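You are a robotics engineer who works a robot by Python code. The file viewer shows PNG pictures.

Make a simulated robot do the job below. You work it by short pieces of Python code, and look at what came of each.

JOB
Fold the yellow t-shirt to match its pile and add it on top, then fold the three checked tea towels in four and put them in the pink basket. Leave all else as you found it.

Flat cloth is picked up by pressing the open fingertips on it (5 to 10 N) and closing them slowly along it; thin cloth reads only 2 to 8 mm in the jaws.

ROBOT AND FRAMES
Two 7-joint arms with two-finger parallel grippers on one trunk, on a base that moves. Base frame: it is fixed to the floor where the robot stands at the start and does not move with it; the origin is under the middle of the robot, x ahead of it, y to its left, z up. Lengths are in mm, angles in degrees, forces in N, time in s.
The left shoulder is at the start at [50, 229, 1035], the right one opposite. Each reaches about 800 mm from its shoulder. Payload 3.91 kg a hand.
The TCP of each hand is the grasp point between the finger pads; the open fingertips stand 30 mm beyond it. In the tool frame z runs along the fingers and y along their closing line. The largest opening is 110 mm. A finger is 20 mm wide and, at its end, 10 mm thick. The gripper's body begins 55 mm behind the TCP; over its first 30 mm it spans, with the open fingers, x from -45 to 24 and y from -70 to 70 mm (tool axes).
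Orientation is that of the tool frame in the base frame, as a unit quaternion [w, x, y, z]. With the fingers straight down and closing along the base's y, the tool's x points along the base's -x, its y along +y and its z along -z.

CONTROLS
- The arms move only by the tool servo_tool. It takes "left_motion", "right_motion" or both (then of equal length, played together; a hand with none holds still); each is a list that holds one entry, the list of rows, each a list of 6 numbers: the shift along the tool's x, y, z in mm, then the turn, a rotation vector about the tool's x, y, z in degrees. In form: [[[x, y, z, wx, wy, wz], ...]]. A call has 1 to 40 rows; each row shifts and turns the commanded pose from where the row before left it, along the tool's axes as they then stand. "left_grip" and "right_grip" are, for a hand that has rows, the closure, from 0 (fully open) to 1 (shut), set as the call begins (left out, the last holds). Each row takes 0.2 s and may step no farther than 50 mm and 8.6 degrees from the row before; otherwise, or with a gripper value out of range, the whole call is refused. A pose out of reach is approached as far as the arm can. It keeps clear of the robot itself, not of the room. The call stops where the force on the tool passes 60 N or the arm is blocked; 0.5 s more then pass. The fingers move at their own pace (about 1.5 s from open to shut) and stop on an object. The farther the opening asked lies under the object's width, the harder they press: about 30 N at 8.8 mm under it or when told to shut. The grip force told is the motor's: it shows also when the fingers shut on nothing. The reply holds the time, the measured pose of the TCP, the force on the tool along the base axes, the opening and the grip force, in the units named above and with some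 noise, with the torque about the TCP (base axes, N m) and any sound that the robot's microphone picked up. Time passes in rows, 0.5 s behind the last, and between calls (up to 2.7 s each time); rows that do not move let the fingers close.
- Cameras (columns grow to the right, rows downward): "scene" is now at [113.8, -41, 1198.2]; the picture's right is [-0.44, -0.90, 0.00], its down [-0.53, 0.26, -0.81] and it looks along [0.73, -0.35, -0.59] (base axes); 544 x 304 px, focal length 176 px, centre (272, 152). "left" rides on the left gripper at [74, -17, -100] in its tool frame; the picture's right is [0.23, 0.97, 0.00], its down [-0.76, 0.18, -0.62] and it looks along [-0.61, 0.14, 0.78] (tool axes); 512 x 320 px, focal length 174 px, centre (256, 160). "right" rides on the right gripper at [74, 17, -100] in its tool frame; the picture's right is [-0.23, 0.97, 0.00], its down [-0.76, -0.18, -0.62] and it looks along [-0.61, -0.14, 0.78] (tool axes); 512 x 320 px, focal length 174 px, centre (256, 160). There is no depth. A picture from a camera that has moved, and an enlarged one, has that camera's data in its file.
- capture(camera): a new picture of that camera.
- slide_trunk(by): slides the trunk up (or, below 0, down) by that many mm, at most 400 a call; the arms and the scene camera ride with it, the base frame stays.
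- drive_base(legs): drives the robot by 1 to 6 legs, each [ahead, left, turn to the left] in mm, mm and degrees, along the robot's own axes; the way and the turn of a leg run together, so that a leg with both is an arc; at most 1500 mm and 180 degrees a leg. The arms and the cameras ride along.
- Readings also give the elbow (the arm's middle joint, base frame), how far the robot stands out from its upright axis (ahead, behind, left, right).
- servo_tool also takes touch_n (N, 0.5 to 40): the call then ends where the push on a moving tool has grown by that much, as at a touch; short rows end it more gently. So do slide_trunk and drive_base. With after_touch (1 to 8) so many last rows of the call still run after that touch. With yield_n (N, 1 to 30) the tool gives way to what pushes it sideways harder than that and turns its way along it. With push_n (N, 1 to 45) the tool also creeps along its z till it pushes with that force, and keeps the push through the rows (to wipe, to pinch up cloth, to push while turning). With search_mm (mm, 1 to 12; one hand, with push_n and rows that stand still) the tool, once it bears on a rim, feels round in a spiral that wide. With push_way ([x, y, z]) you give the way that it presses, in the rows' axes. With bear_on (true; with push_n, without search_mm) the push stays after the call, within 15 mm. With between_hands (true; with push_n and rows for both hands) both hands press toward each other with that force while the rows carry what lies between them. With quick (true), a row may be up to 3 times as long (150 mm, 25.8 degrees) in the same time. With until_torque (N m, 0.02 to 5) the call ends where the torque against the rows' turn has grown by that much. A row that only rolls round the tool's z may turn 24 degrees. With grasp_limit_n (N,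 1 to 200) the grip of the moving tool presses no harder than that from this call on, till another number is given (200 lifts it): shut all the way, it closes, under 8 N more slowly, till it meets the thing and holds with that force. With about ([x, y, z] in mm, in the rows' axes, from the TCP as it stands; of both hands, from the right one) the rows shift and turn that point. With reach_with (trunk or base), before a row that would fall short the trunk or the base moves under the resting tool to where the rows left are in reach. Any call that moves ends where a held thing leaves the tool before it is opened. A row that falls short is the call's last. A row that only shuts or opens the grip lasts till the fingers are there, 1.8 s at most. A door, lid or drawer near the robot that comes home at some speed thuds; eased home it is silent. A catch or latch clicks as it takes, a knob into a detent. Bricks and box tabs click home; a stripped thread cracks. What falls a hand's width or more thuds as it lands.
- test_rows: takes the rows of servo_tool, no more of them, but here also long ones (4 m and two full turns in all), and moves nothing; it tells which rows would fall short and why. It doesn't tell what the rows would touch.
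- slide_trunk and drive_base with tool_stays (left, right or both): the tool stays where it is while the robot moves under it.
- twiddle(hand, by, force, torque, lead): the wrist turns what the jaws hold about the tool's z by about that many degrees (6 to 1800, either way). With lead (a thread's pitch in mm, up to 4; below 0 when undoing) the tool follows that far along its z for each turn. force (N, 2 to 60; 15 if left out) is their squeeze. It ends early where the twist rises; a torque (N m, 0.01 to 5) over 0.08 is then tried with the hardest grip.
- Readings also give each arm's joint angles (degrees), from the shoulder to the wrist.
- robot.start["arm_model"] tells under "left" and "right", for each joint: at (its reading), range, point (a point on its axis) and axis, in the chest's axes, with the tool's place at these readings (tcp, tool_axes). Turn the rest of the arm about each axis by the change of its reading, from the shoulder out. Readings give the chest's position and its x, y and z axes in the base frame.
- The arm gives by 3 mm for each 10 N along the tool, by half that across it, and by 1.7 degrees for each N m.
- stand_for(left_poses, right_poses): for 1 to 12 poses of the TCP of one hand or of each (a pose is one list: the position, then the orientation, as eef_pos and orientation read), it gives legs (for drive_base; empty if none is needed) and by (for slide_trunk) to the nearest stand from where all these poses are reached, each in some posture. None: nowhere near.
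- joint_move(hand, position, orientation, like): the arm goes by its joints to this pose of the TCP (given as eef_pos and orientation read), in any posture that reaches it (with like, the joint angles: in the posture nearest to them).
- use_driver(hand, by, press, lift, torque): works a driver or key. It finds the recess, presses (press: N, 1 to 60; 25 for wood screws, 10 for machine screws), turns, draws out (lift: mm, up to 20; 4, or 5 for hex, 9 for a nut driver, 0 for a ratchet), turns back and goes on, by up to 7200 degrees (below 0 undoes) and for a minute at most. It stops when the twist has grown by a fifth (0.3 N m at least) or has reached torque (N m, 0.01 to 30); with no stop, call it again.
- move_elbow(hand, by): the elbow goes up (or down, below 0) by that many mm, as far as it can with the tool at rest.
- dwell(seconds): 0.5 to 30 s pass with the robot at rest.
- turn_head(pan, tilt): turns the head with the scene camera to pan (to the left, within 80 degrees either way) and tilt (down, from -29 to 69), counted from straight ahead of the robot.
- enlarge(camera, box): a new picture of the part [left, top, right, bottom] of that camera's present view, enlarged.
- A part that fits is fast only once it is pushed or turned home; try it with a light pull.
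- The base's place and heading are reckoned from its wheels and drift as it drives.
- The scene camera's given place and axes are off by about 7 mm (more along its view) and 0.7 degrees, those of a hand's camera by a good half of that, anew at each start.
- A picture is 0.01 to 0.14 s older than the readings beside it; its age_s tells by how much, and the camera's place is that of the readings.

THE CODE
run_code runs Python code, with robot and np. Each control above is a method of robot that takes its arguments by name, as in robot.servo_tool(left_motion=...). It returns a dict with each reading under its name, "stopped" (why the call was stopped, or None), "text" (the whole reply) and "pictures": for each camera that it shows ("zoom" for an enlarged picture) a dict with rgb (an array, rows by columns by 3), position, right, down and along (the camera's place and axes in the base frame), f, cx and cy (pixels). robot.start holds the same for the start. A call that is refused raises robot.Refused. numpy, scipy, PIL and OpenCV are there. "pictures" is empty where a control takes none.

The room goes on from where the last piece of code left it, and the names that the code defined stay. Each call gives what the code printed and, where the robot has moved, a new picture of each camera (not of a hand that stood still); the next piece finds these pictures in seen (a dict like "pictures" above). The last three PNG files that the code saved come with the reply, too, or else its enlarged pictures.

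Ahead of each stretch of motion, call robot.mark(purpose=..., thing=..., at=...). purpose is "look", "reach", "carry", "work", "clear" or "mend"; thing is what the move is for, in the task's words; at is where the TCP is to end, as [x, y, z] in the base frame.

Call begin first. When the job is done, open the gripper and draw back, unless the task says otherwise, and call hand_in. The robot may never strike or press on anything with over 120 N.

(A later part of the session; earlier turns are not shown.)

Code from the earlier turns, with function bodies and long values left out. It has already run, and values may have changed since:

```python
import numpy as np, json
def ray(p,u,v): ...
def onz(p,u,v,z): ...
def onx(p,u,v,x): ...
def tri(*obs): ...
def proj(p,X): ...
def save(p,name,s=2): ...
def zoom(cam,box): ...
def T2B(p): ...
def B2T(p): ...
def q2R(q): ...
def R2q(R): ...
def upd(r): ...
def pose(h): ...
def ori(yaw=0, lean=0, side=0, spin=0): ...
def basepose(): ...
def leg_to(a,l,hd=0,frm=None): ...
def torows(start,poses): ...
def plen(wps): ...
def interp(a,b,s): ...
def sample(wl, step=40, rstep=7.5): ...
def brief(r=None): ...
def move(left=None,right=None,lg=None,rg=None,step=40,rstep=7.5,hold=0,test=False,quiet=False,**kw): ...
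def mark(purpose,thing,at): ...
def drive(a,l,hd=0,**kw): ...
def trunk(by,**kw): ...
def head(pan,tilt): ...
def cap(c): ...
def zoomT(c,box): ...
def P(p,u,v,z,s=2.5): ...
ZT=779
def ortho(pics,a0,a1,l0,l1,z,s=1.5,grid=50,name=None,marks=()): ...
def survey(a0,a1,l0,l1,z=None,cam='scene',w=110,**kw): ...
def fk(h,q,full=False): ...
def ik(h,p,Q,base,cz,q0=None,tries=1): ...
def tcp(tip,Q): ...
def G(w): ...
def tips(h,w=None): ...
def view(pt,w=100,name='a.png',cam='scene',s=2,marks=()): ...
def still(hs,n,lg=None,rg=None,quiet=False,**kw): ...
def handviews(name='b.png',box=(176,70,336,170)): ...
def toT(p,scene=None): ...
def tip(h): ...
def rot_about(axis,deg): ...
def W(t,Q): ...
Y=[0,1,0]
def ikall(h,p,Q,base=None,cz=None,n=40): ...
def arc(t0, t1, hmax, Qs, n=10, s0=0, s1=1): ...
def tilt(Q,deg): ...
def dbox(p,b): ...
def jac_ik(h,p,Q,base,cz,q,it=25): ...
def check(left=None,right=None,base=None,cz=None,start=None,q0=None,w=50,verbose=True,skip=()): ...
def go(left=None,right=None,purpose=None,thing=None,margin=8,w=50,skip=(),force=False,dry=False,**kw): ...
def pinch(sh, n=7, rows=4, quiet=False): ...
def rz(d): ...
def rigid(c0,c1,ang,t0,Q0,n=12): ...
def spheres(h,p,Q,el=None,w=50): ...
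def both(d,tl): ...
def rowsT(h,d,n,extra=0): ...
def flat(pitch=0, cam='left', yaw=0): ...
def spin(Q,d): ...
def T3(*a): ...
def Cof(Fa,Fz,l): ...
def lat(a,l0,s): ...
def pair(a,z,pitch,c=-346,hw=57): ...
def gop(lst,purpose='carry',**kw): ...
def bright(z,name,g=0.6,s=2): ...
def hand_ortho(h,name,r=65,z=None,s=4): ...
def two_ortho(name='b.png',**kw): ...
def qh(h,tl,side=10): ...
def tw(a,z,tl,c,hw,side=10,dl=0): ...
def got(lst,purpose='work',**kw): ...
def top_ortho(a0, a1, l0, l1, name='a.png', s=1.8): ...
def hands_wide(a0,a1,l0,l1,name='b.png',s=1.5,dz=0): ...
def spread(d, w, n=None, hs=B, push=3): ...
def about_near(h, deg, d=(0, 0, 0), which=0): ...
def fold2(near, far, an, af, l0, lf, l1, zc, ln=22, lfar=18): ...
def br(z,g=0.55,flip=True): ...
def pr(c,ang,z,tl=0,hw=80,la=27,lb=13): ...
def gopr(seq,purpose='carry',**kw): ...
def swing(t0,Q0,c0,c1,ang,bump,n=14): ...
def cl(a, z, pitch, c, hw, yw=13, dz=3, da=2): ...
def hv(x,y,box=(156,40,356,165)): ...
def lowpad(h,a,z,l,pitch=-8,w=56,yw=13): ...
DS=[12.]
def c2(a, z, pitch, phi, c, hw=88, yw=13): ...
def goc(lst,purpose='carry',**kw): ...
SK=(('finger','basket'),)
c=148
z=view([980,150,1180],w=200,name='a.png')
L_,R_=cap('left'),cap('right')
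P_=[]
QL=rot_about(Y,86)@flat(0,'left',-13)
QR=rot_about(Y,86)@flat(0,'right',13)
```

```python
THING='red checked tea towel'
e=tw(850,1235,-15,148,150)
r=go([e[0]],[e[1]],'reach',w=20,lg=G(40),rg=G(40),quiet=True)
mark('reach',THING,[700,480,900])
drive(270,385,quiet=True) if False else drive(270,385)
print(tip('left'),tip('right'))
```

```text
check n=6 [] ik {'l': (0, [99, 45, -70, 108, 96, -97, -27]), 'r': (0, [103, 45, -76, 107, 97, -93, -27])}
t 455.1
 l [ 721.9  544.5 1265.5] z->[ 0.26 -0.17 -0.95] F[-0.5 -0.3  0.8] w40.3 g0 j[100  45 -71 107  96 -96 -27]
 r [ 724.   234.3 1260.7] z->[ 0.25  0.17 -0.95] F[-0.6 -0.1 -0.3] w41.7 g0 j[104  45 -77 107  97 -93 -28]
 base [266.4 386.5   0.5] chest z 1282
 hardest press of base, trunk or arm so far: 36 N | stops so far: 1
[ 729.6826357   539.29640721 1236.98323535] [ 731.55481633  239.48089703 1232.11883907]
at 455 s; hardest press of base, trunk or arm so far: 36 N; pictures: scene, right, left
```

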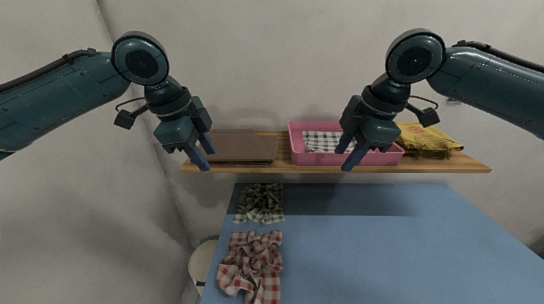

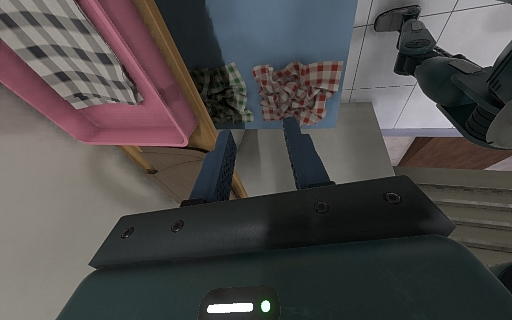

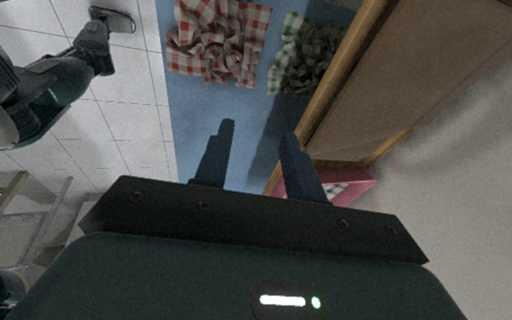

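```python
trunk(-199);head(0,42)
survey(570,920,330,640,name='a.png',s=3,z=ZT+6,w=80)
view([740,490,790],w=130,name='b.png')
pics=[cap('left')]+[zoomT('left',[u,v,u+120,v+75]) for u in(110,200) for v in(0,60)]
z=zoomT('left',[90,0,330,150]);save(np.asarray(z['rgb']).astype(np.uint8),'c.png',2)
```

```text
t 458.2
 l [ 721.4  545.7 1067.5] z->[ 0.26 -0.17 -0.95] F[-0.5 -0.1  0.6] w40.3 g0 j[100  45 -71 107  96 -96 -27]
 r [ 724.   235.5 1062.7] z->[ 0.25  0.17 -0.95] F[-0.7  0.1  0.1] w41.7 g0 j[104  45 -77 107  97 -93 -28]
 base [266.2 386.8   0.5] chest z 1084
 hardest press of base, trunk or arm so far: 36 N | stops so far: 1
at 459 s; hardest press of base, trunk or arm so far: 36 N; pictures: scene, right, left, a.png, b.png, c.png
```

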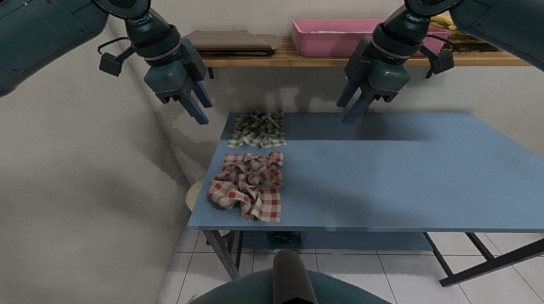

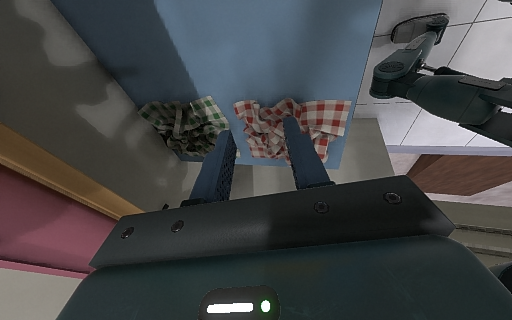

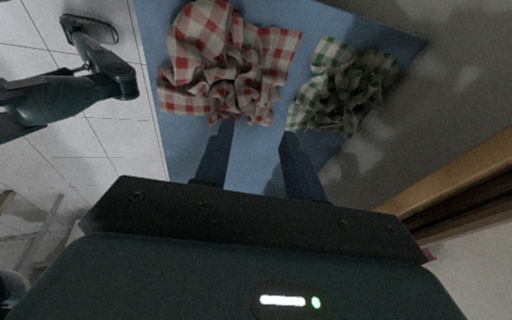

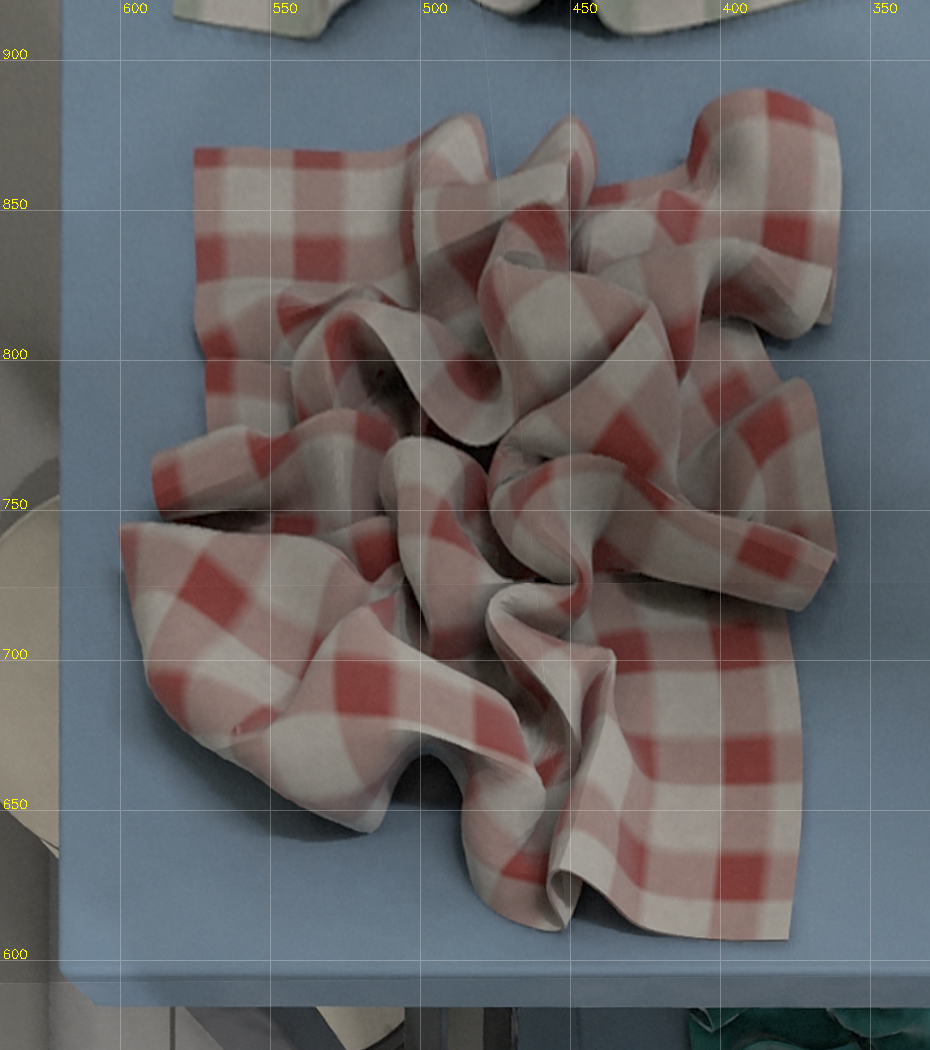

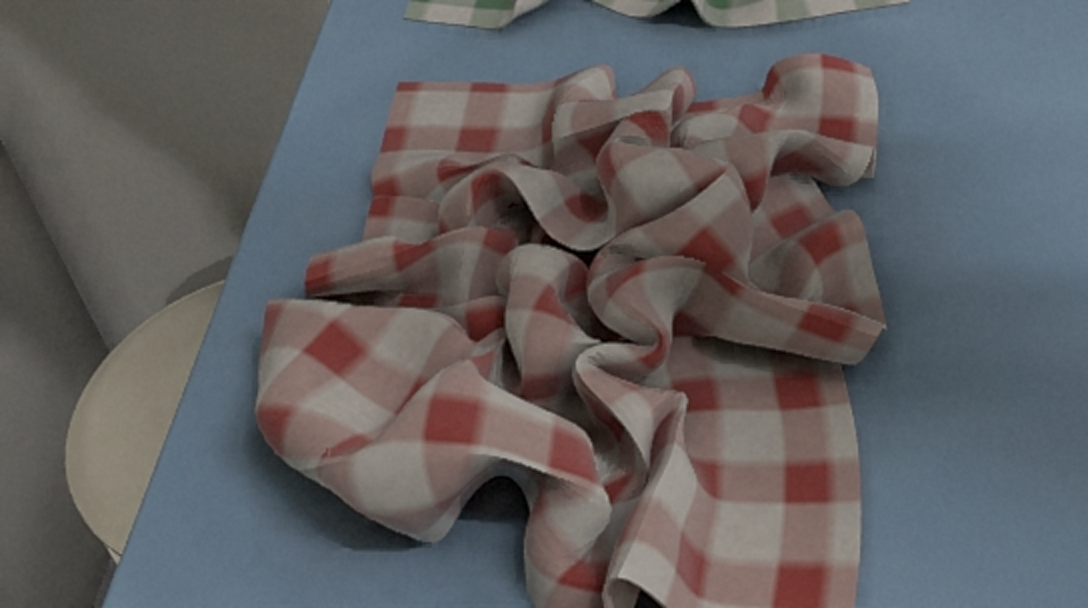

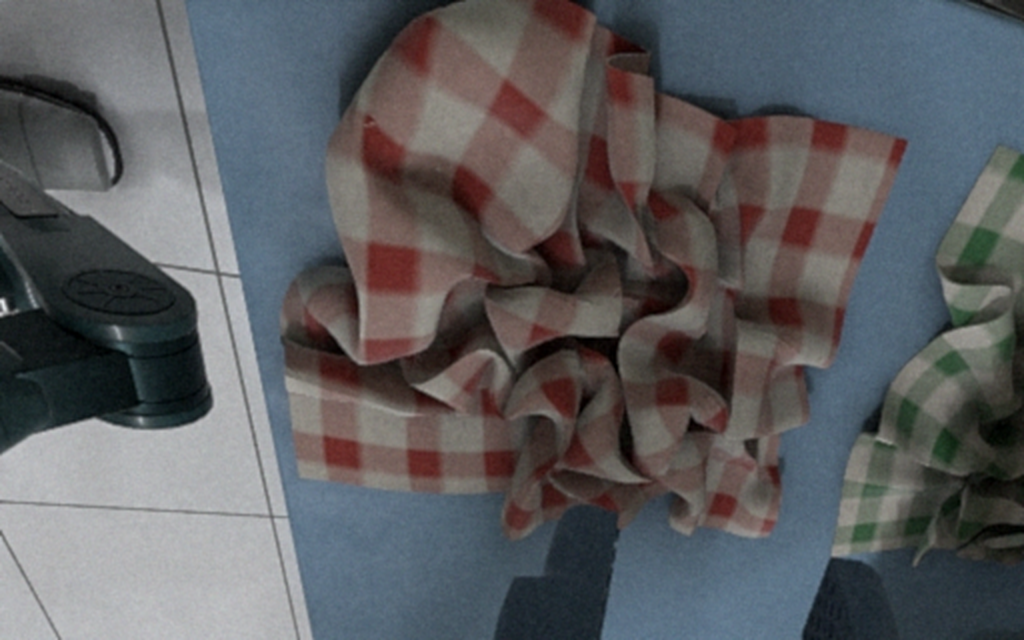

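```python
z=zoomT('right',[215,85,305,141]);save(np.asarray(z['rgb']).astype(np.uint8)[::-1,::-1],'a.png',2)
view([855,390,795],w=50,name='b.png')
z=zoomT('right',[130,85,250,160]);save((255*(np.asarray(z['rgb'])/255.)**0.7).astype(np.uint8)[::-1,::-1],'c.png',2)
```

```text
at 459 s; hardest press of base, trunk or arm so far: 36 N; pictures: a.png, b.png, c.png
```

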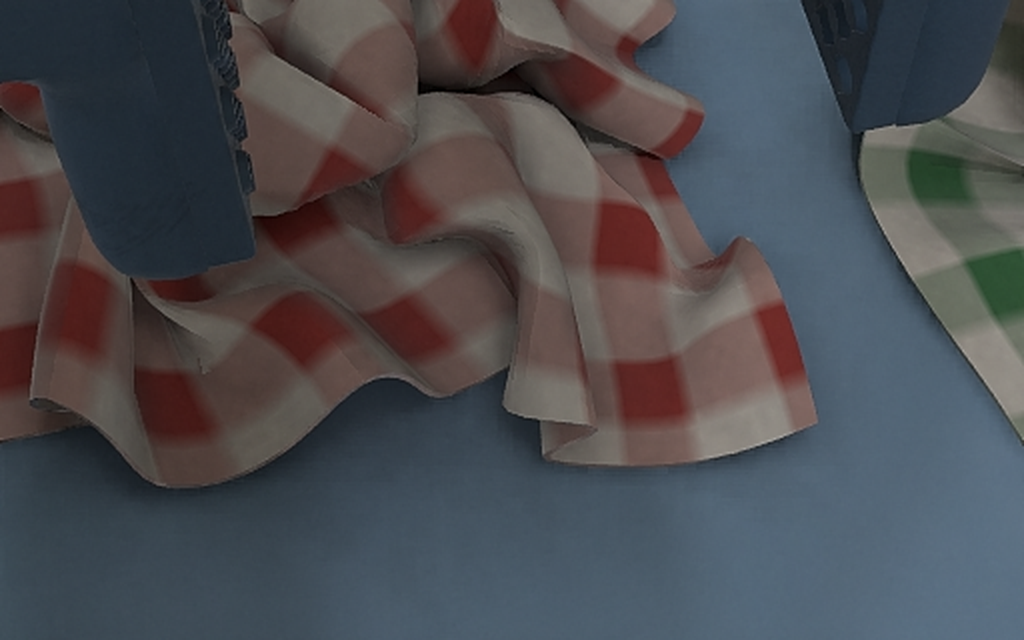

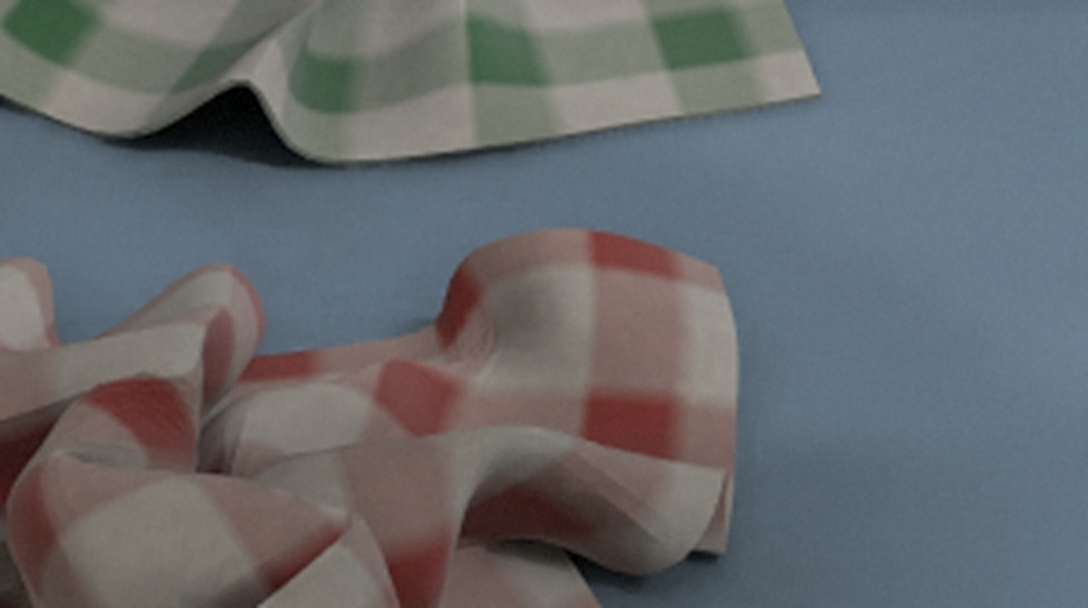

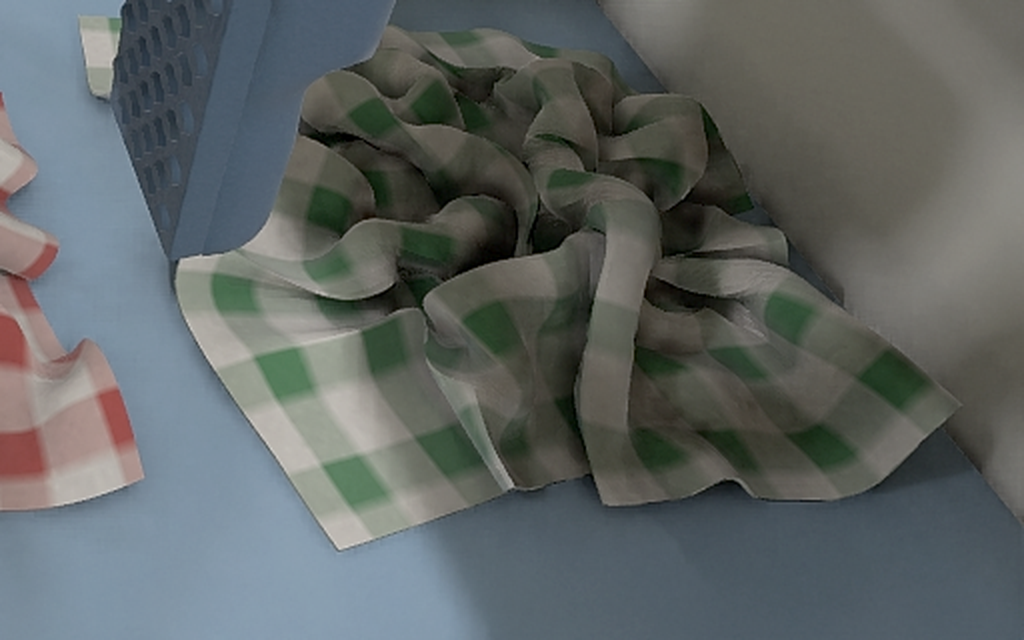

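```python
QD=ori(-130,10);QR=qh('right',0,12)
r=go([W([715,560,950],ori(-110,10)),W([700,548,845],QD)],[W([660,340,920],qh('right',-6,11)),W([635,391,808],QR)],'reach',w=22,lg=G(46),rg=G(40))
two_ortho(name='b.png')
handviews(name='a.png',box=(136,20,376,170))
```

```text
check n=12 [] ik {'l': (0, [80, 44, -81, 103, 93, -91, -72]), 'r': (0, [82, 25, -93, 112, 81, -75, -2])}
t 461.4
 l [703.6 551.2 874.1] z->[-0.11 -0.13 -0.98] F[-0.4 -0.2  0.5] w46.3 g0 j[ 80  44 -81 103  93 -91 -72]
 r [634.4 384.5 836.5] z->[ 0.    0.21 -0.98] F[-0.5 -0.1  0. ] w41.7 g0 j[ 82  25 -92 113  81 -76  -2]
 base [266.3 386.8   0.5] chest z 1080
 left joints allow a turn about the tool's z of: [100.0, -240.0] | right joints allow a turn about the tool's z of: [190.0, -170.0] | hardest press of base, trunk or arm so far: 36 N | stops so far: 1
at 461 s; hardest press of base, trunk or arm so far: 36 N; pictures: scene, right, left, b.png, a.png
```

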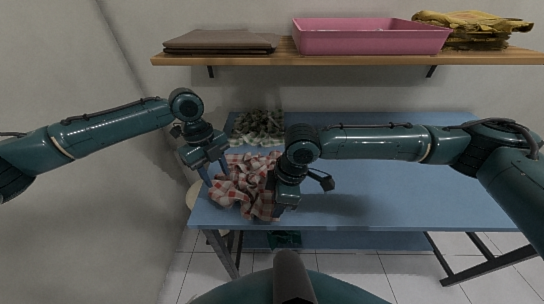

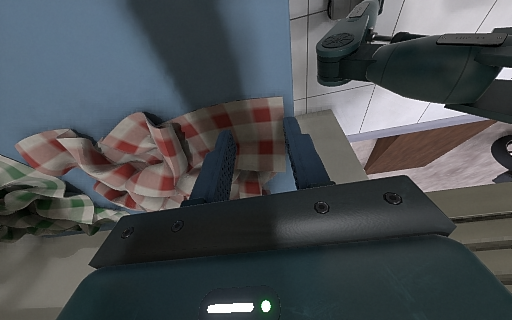

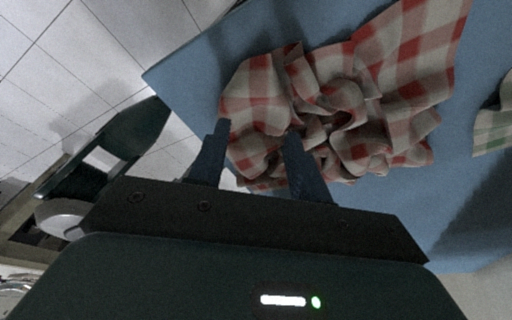

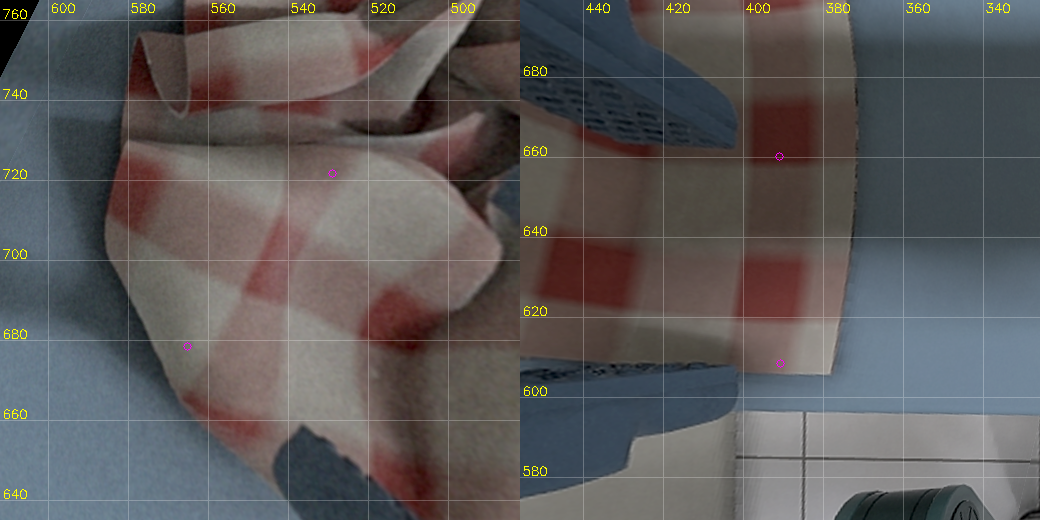

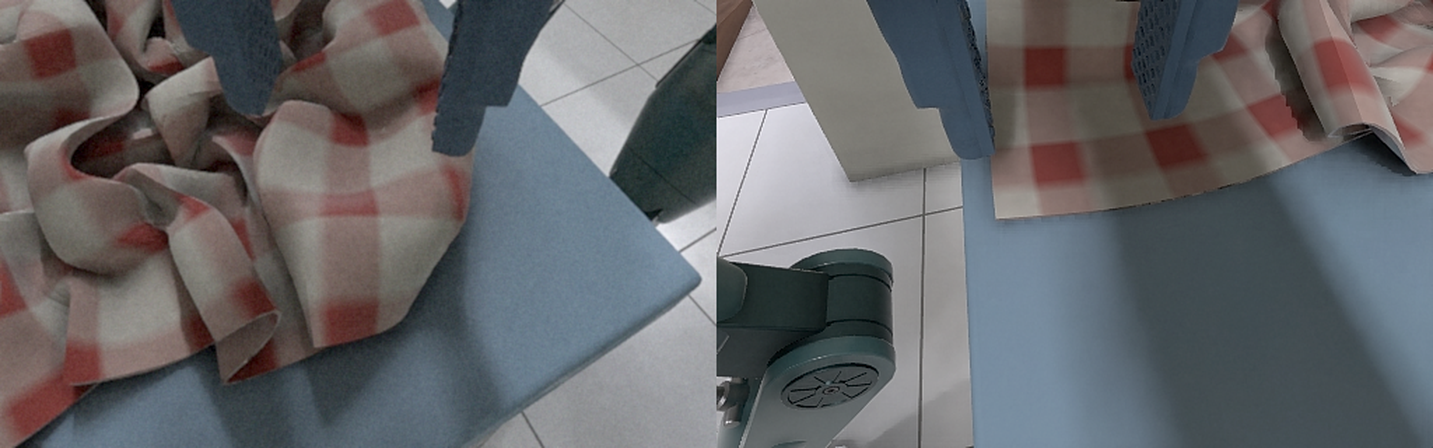

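```python
go([W([702,545,815],QD),W([702,545,796],QD)],[W([635,393,795],QR),W([635,393,785],QR)],'reach',w=22,step=12,quiet=True)
r=pinch({'left':[0,0,0],'right':[18,0,0]},n=7)
tl,tr=tip('left'),tip('right');print(tl,tr)
Q2=ori(-110,10)
r=go([W(tl+[-3,0,25],QD),W([660,550,880],ori(-122,10)),W([590,540,905],Q2)],[W(tr+[0,-3,12],QR),W([650,345,815],QR),W([645,325,820],QR)],'work',w=5,step=25)
view([610,520,830],w=150,name='a.png')
z=zoomT('left',[100,0,380,175]);save(np.asarray(z['rgb']).astype(np.uint8)[::-1,::-1],'b.png',2)
```

```text
check n=2 [] ik {'l': (0, [76, 43, -83, 101, 89, -86, -74]), 'r': (0, [80, 25, -94, 111, 79, -74, -2])}
t 465.7
 l [704.  547.5 817.5] z->[-0.11 -0.13 -0.99] F[-1.1  0.5  6.9] w2.3 g19 j[ 75  43 -84 101  87 -85 -73]
 r [653.1 388.9 809.3] z->[ 0.    0.21 -0.98] F[-1.3  0.2  6.9] w3.2 g6 j[ 79  24 -94 107  79 -73  -6]
 base [266.3 386.8   0.5] chest z 1083
 left joints allow a turn about the tool's z of: [90.0, -240.0] | right joints allow a turn about the tool's z of: [180.0, -160.0] | hardest press of base, trunk or arm so far: 36 N | stops so far: 1
[700.8134017  543.63088376 787.92810441] [653.18857387 395.15137686 779.96688796]
 check n=8 [] ik {'l': (0, [85, 54, -76, 130, 100, -91, -34]), 'r': (0, [82, 38, -91, 117, 84, -76, -10])}
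t 467.8
 l [591.4 545.7 932. ] z->[-0.06 -0.17 -0.98] F[ 0.  -0.4  0.4] w2.2 g19 j[ 85  54 -76 130 100 -91 -34]
 r [646.2 318.2 846.4] z->[-0.01  0.2  -0.98] F[-0.4  0.2 -0.2] w2.7 g5 j[ 82  37 -90 117  84 -77 -11]
 base [266.3 386.8   0.5] chest z 1082
 left joints allow a turn about the tool's z of: [140.0, -210.0] | right joints allow a turn about the tool's z of: [180.0, -160.0] | hardest press of base, trunk or arm so far: 36 N | stops so far: 1
at 468 s; hardest press of base, trunk or arm so far: 36 N; pictures: scene, right, left, a.png, b.png
```

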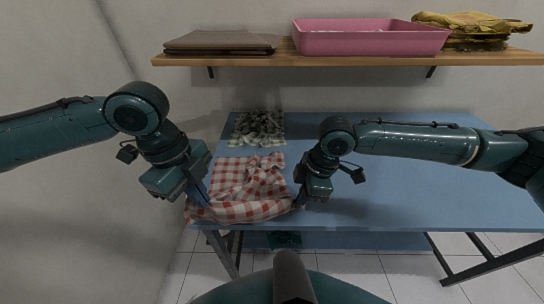

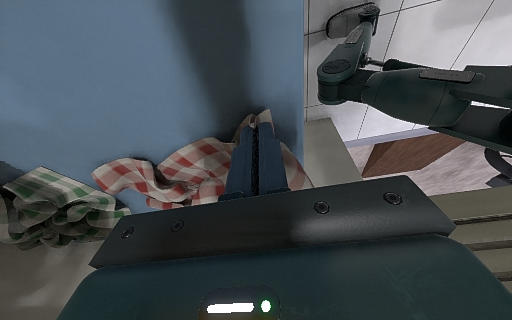

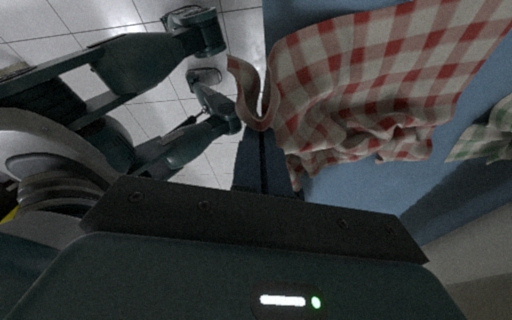

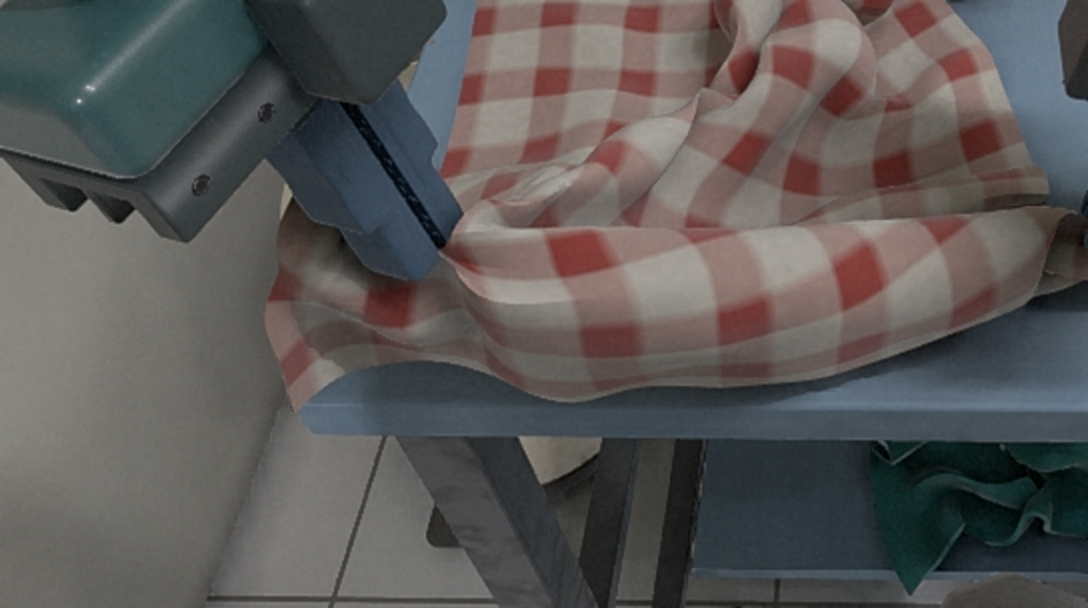

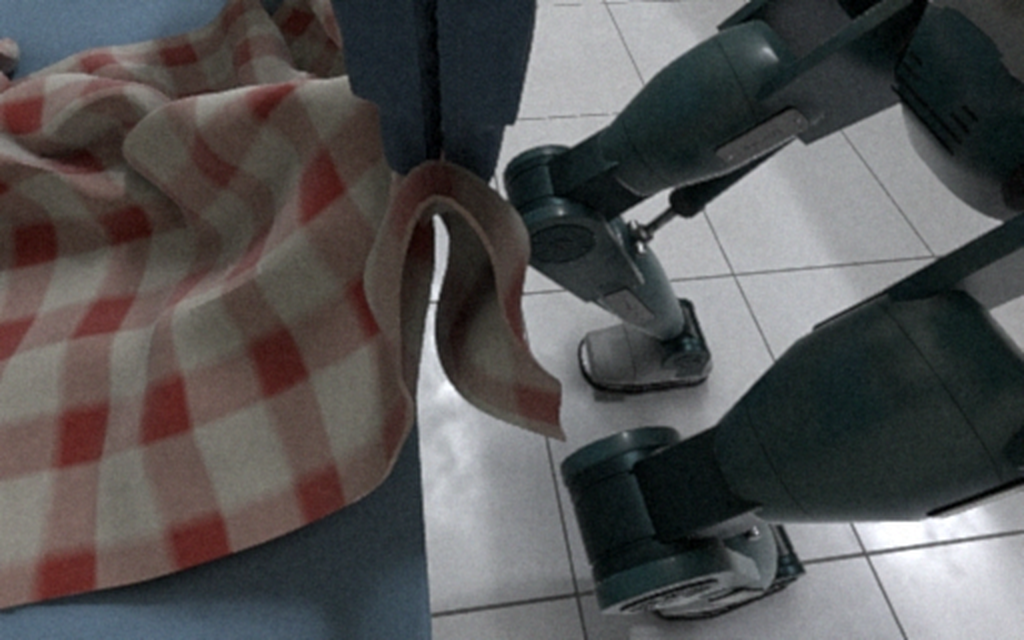

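```python
zz=view([610,520,830],w=150,name='a.png');L_=cap('left')
print(tri((zz,293/2,410/2),(L_,100+(1024-565)*280/1024,(640-440)*175/640)))
r=go([W([585,525,860],Q2),W([630,505,822],Q2),W([705,490,800],Q2),W([712,488,795],Q2)],[W([645,305,815],QR),W([650,290,810],QR),W([660,270,810],QR),W([660,268,810],QR)],'work',w=5,step=20)
hand_ortho('left','b.png',r=130) if False else None
top_ortho(560,900,200,640,s=2)
z=zoomT('left',[100,0,380,175]);save(np.asarray(z['rgb']).astype(np.uint8)[::-1,::-1],'b.png',2)
```

```text
(array([565.6947888 , 587.31480386, 845.66208785]), [0.7940738398034228, 0.7940738398034931])
 check n=8 [] ik {'l': (0, [76, 35, -85, 99, 86, -82, -48]), 'r': (0, [81, 47, -90, 117, 85, -75, -20])}
t 471.6
 l [714.2 492.7 823.9] z->[-0.06 -0.17 -0.98] F[-0.5 -0.5  1.2] w2.2 g19 j[ 75  35 -83  99  85 -83 -48]
 r [659.5 262.2 839.1] z->[ 0.01  0.21 -0.98] F[-0.2  0.3  0.1] w2.7 g4 j[ 81  47 -91 117  85 -75 -20]
 base [266.3 386.8   0.5] chest z 1084
 left joints allow a turn about the tool's z of: [120.0, -220.0] | right joints allow a turn about the tool's z of: [190.0, -150.0] | hardest press of base, trunk or arm so far: 36 N | stops so far: 1
at 472 s; hardest press of base, trunk or arm so far: 36 N; pictures: scene, right, left, a.png, b.png
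```

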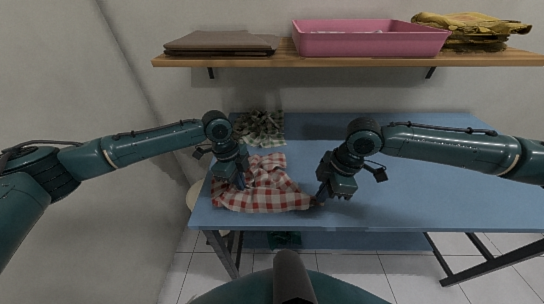

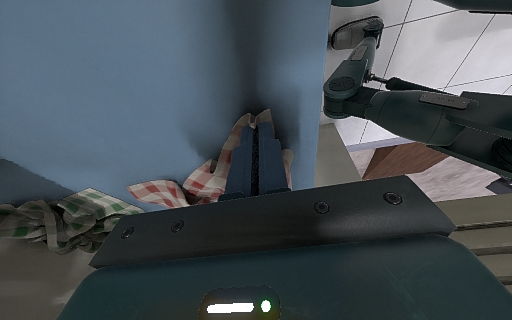

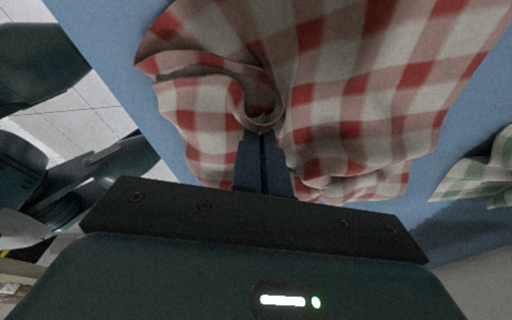

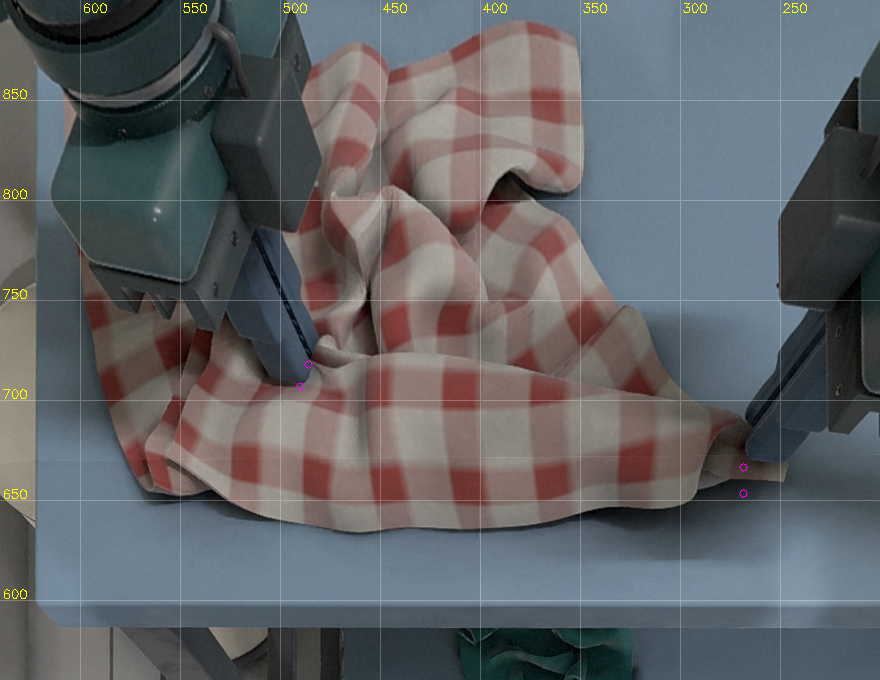

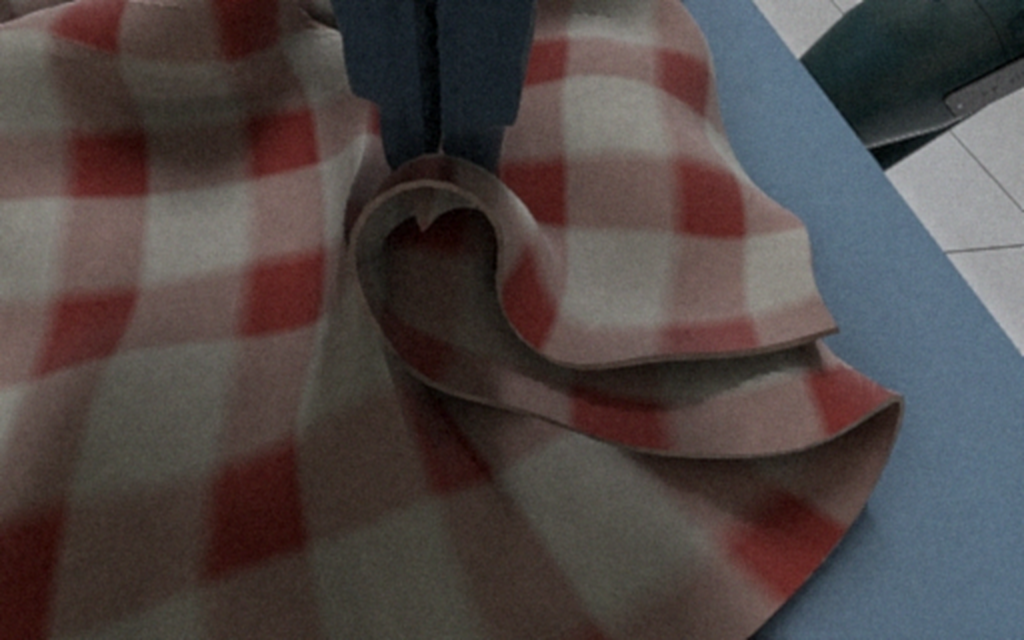

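```python
tl=tip('left')
r=go([W(tl+[-10,3,2],Q2)],None,'clear',w=20,step=4,lg=G(40),quiet=True)
QL=ori(-105,10)
r=go([W(tl+[-12,5,45],Q2),W([685,520,842],QL)],None,'reach',w=20,step=25)
hand_ortho('left','a.png')
z=zoomT('left',[140,20,360,157]);save(np.asarray(z['rgb']).astype(np.uint8)[::-1,::-1],'b.png',2)
view([680,530,790],w=80,name='c.png')
```

```text
check n=1 [] ik {'l': (0, [75, 37, -83, 102, 85, -83, -47])}
 check n=4 [] ik {'l': (0, [78, 44, -80, 109, 89, -87, -41])}
t 473.9
 l [685.3 524.6 871.9] z->[-0.04 -0.16 -0.99] F[-0.2 -0.5  0.8] w40.2 g0 j[ 79  44 -81 110  89 -86 -40]
 r [659.4 262.2 839.1] z->[ 0.    0.21 -0.98] F[-0.3  0.   0. ] w2.7 g5 j[ 81  47 -91 117  85 -75 -20]
 base [266.3 386.8   0.5] chest z 1083
 left joints allow a turn about the tool's z of: [130.0, -210.0] | hardest press of base, trunk or arm so far: 36 N | stops so far: 1
at 474 s; hardest press of base, trunk or arm so far: 36 N; pictures: scene, left, a.png, b.png, c.png
```

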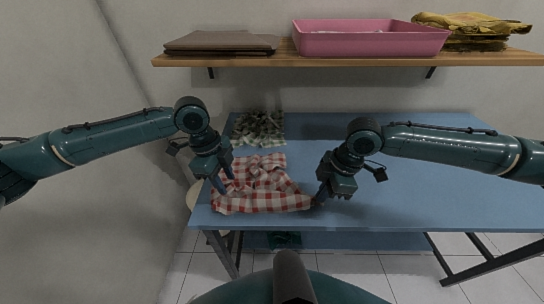

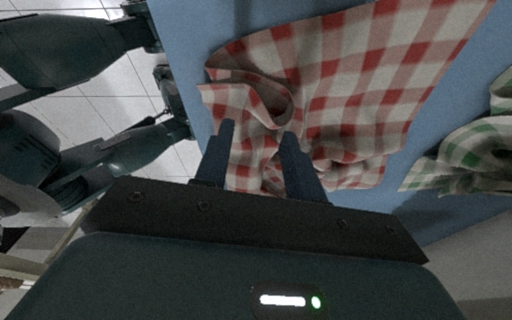

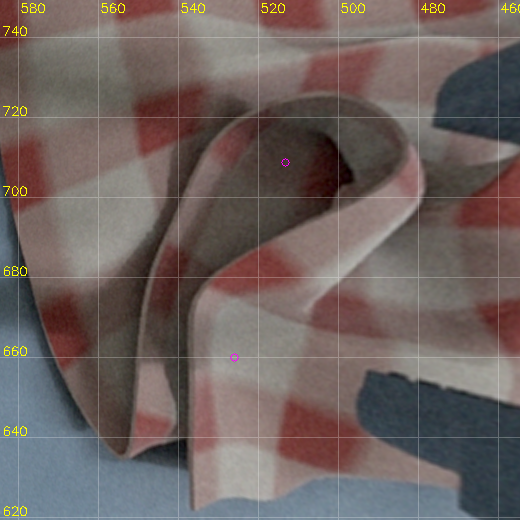

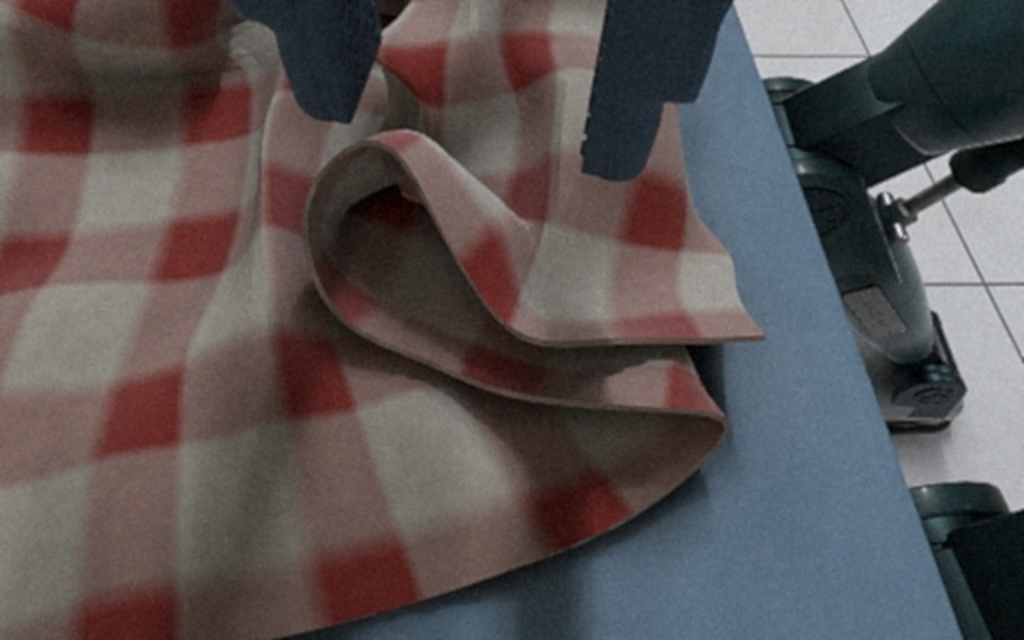

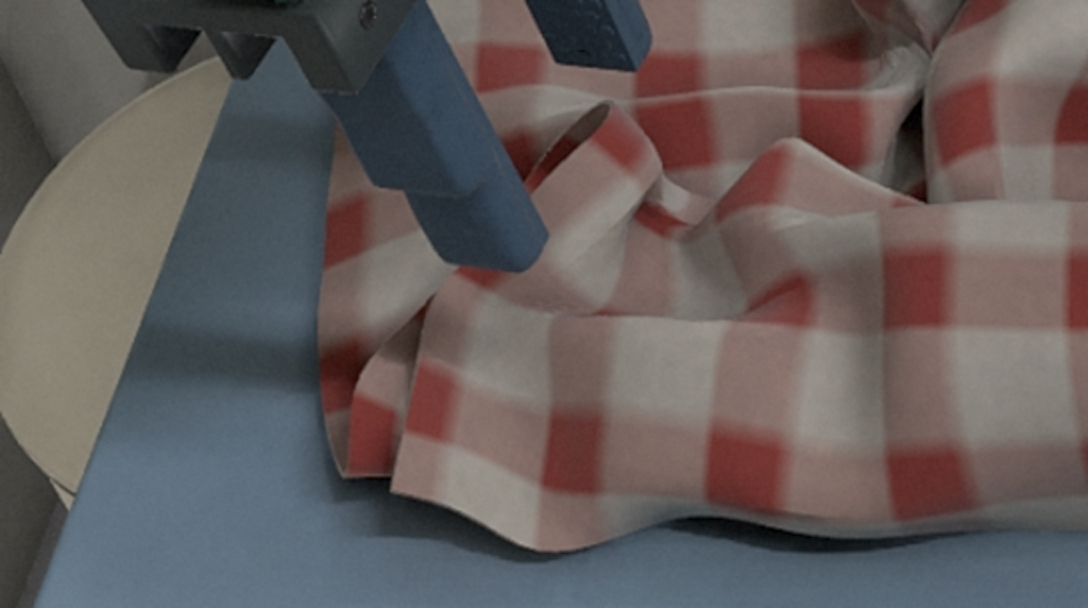

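```python
zz=view([680,530,790],w=80,name='c.png');L_=cap('left')
lb=lambda x,y:(L_,140+(1024-x)*220/1024,20+(640-y)*137/640)
print('corner',tri((zz,391/2,491/2),lb(765,337)))
print('underfold',tri((zz,345/2,477/2),lb(724,420)))
print('edge sag',tri((zz,538/2,550/2),lb(733,262)))
print('loop foot',tri((zz,428/2,305/2),lb(535,342)))
```

```text
corner (array([628.50626068, 546.90987776, 805.02529488]), [1.8902906034796687, 1.8902906034797484])
underfold (array([636.99865811, 559.36330375, 796.3354396 ]), [2.8268263436711107, 2.8268263436710663])
edge sag (array([624.70075926, 520.98303217, 788.21870859]), [0.9017869329628141, 0.9017869329628455])
loop foot (array([672.21308194, 548.65666179, 805.91522762]), [3.5285923650927025, 3.5285923650928805])
at 474 s; hardest press of base, trunk or arm so far: 36 N; pictures: c.png
```

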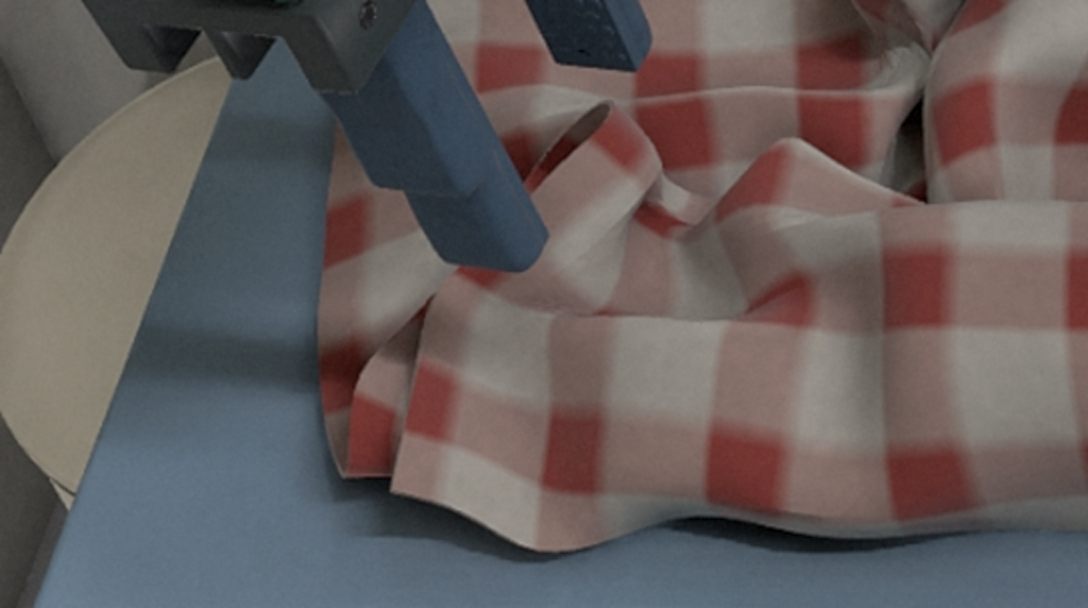

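```python
QL=qh('left',0,10)
go([W([659,532,820],QL),W([658,532,799],QL)],None,'reach',w=20,step=14,quiet=True)
r=pinch({'left':[17,0,0]},n=7)
tl=tip('left');print(tl)
r=go([W(tl+[-4,0,20],QL),W([640,530,870],QL)],[W([658,262,825],QR),W([640,255,865],QR)],'work',w=5,step=25)
z=zoomT('left',[140,20,360,157]);save(np.asarray(z['rgb']).astype(np.uint8)[::-1,::-1],'b.png',2)
view([660,420,830],w=170,name='a.png')
```

```text
check n=3 [] ik {'l': (0, [74, 49, -84, 117, 82, -80, -23])}
t 478.3
 l [674.8 534.6 817.8] z->[-0.   -0.18 -0.98] F[-2.6 -1.3  7.6] w4.2 g30 j[ 72  47 -83 113  81 -80 -26]
 r [659.1 262.  839. ] z->[ 0.01  0.21 -0.98] F[ 0.   0.3 -0.2] w2.7 g6 j[ 81  47 -91 117  85 -75 -20]
 base [266.3 386.8   0.5] chest z 1083
 left joints allow a turn about the tool's z of: [140.0, -200.0] | hardest press of base, trunk or arm so far: 36 N | stops so far: 1
[674.71445864 529.29759337 788.26692304]
 check n=4 [] ik {'l': (0, [80, 50, -78, 122, 90, -88, -19]), 'r': (0, [87, 51, -87, 123, 92, -80, -18])}
t 479.6
 l [639.9 535.7 897.1] z->[-0.   -0.17 -0.99] F[ 0.1 -0.8  0.3] w4.0 g30 j[ 79  50 -77 123  90 -88 -19]
 r [640.5 248.9 894.3] z->[-0.    0.21 -0.98] F[-0.4  0.6 -0.3] w2.7 g5 j[ 86  51 -86 123  92 -81 -18]
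 base [266.3 386.8   0.5] chest z 1083
 left joints allow a turn about the tool's z of: [150.0, -190.0] | right joints allow a turn about the tool's z of: [190.0, -150.0] | hardest press of base, trunk or arm so far: 36 N | stops so far: 1
at 480 s; hardest press of base, trunk or arm so far: 36 N; pictures: scene, right, left, b.png, a.png
```

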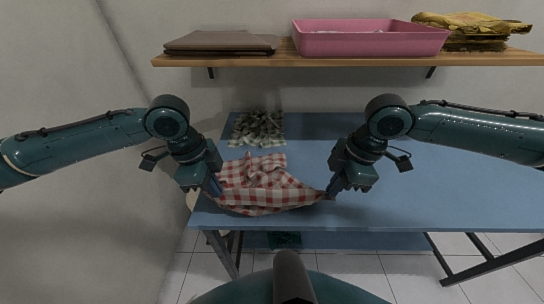

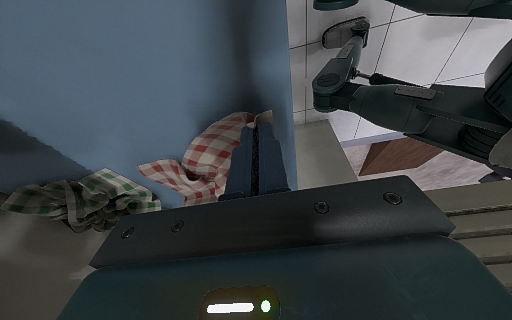

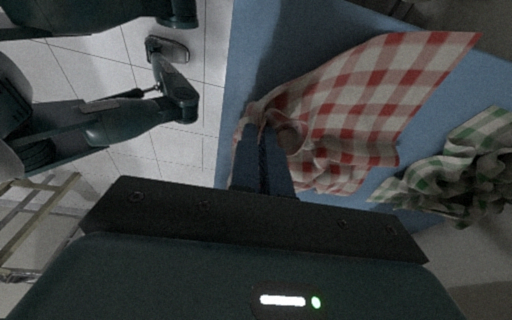

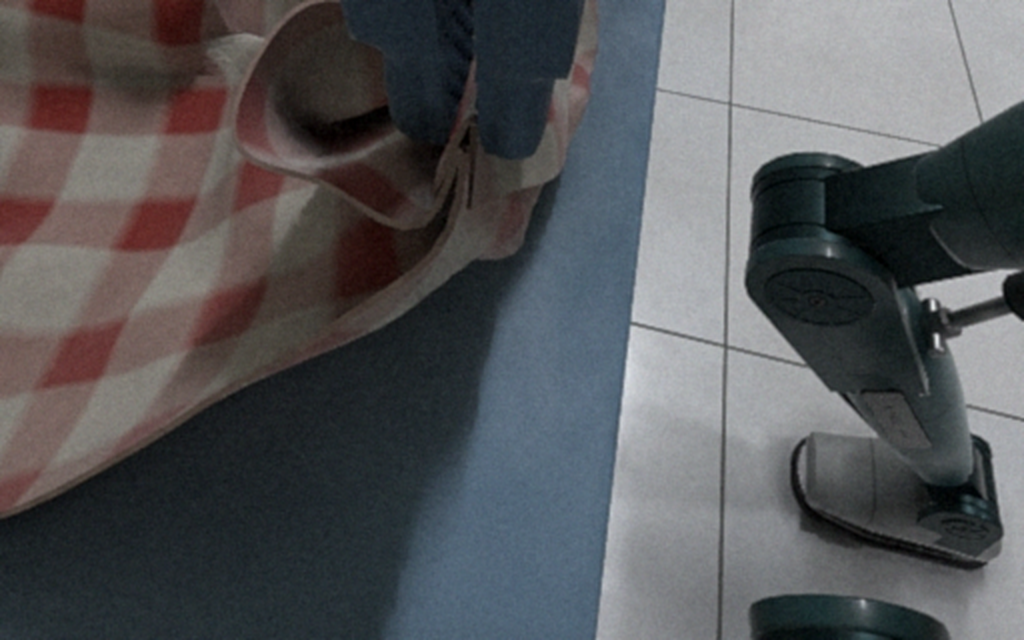

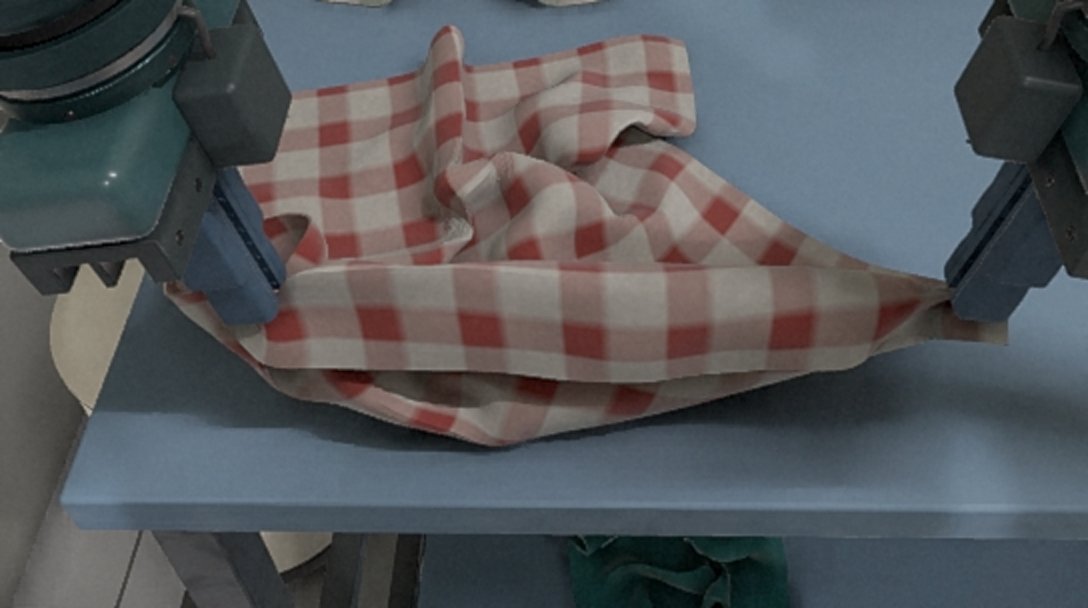

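```python
QLt=qh('left',-8,10)
r=go([W([660,470,865],QL),W([712,380,815],QLt),W([724,360,796],QLt)],[W([655,195,860],QR),W([680,112,825],QR),W([685,95,815],QR)],'mend',w=5,step=25,quiet=True)
r=spread({'left':[-35,0,0]},70,hs=('left',),push=5)
hand_ortho('left','a.png')
z=zoomT('left',[140,20,360,157]);save(np.asarray(z['rgb']).astype(np.uint8)[::-1,::-1],'b.png',2)
print(tips('left'))
```

```text
check n=9 [] ik {'l': (0, [76, 16, -86, 94, 71, -79, -13]), 'r': (0, [80, 70, -88, 109, 94, -77, -52])}
t 485.4
 l [687.3 363.9 822.4] z->[ 0.14 -0.17 -0.97] F[2.2 0.4 7.5] w69.0 g0 j[ 75  18 -87 102  68 -81  -7]
 r [685.9  88.6 844.6] z->[ 0.    0.2  -0.98] F[-0.3  0.1 -0.1] w2.6 g4 j[ 81  70 -89 109  94 -77 -52]
 base [266.3 386.8   0.5] chest z 1084
 left joints allow a turn about the tool's z of: [170.0, -210.0] | hardest press of base, trunk or arm so far: 36 N | stops so far: 1
[array([652.40684744, 358.54113647, 787.51256496]), array([730.59438122, 358.88734239, 798.80812616])]
at 485 s; hardest press of base, trunk or arm so far: 36 N; pictures: scene, right, left, a.png, b.png
```

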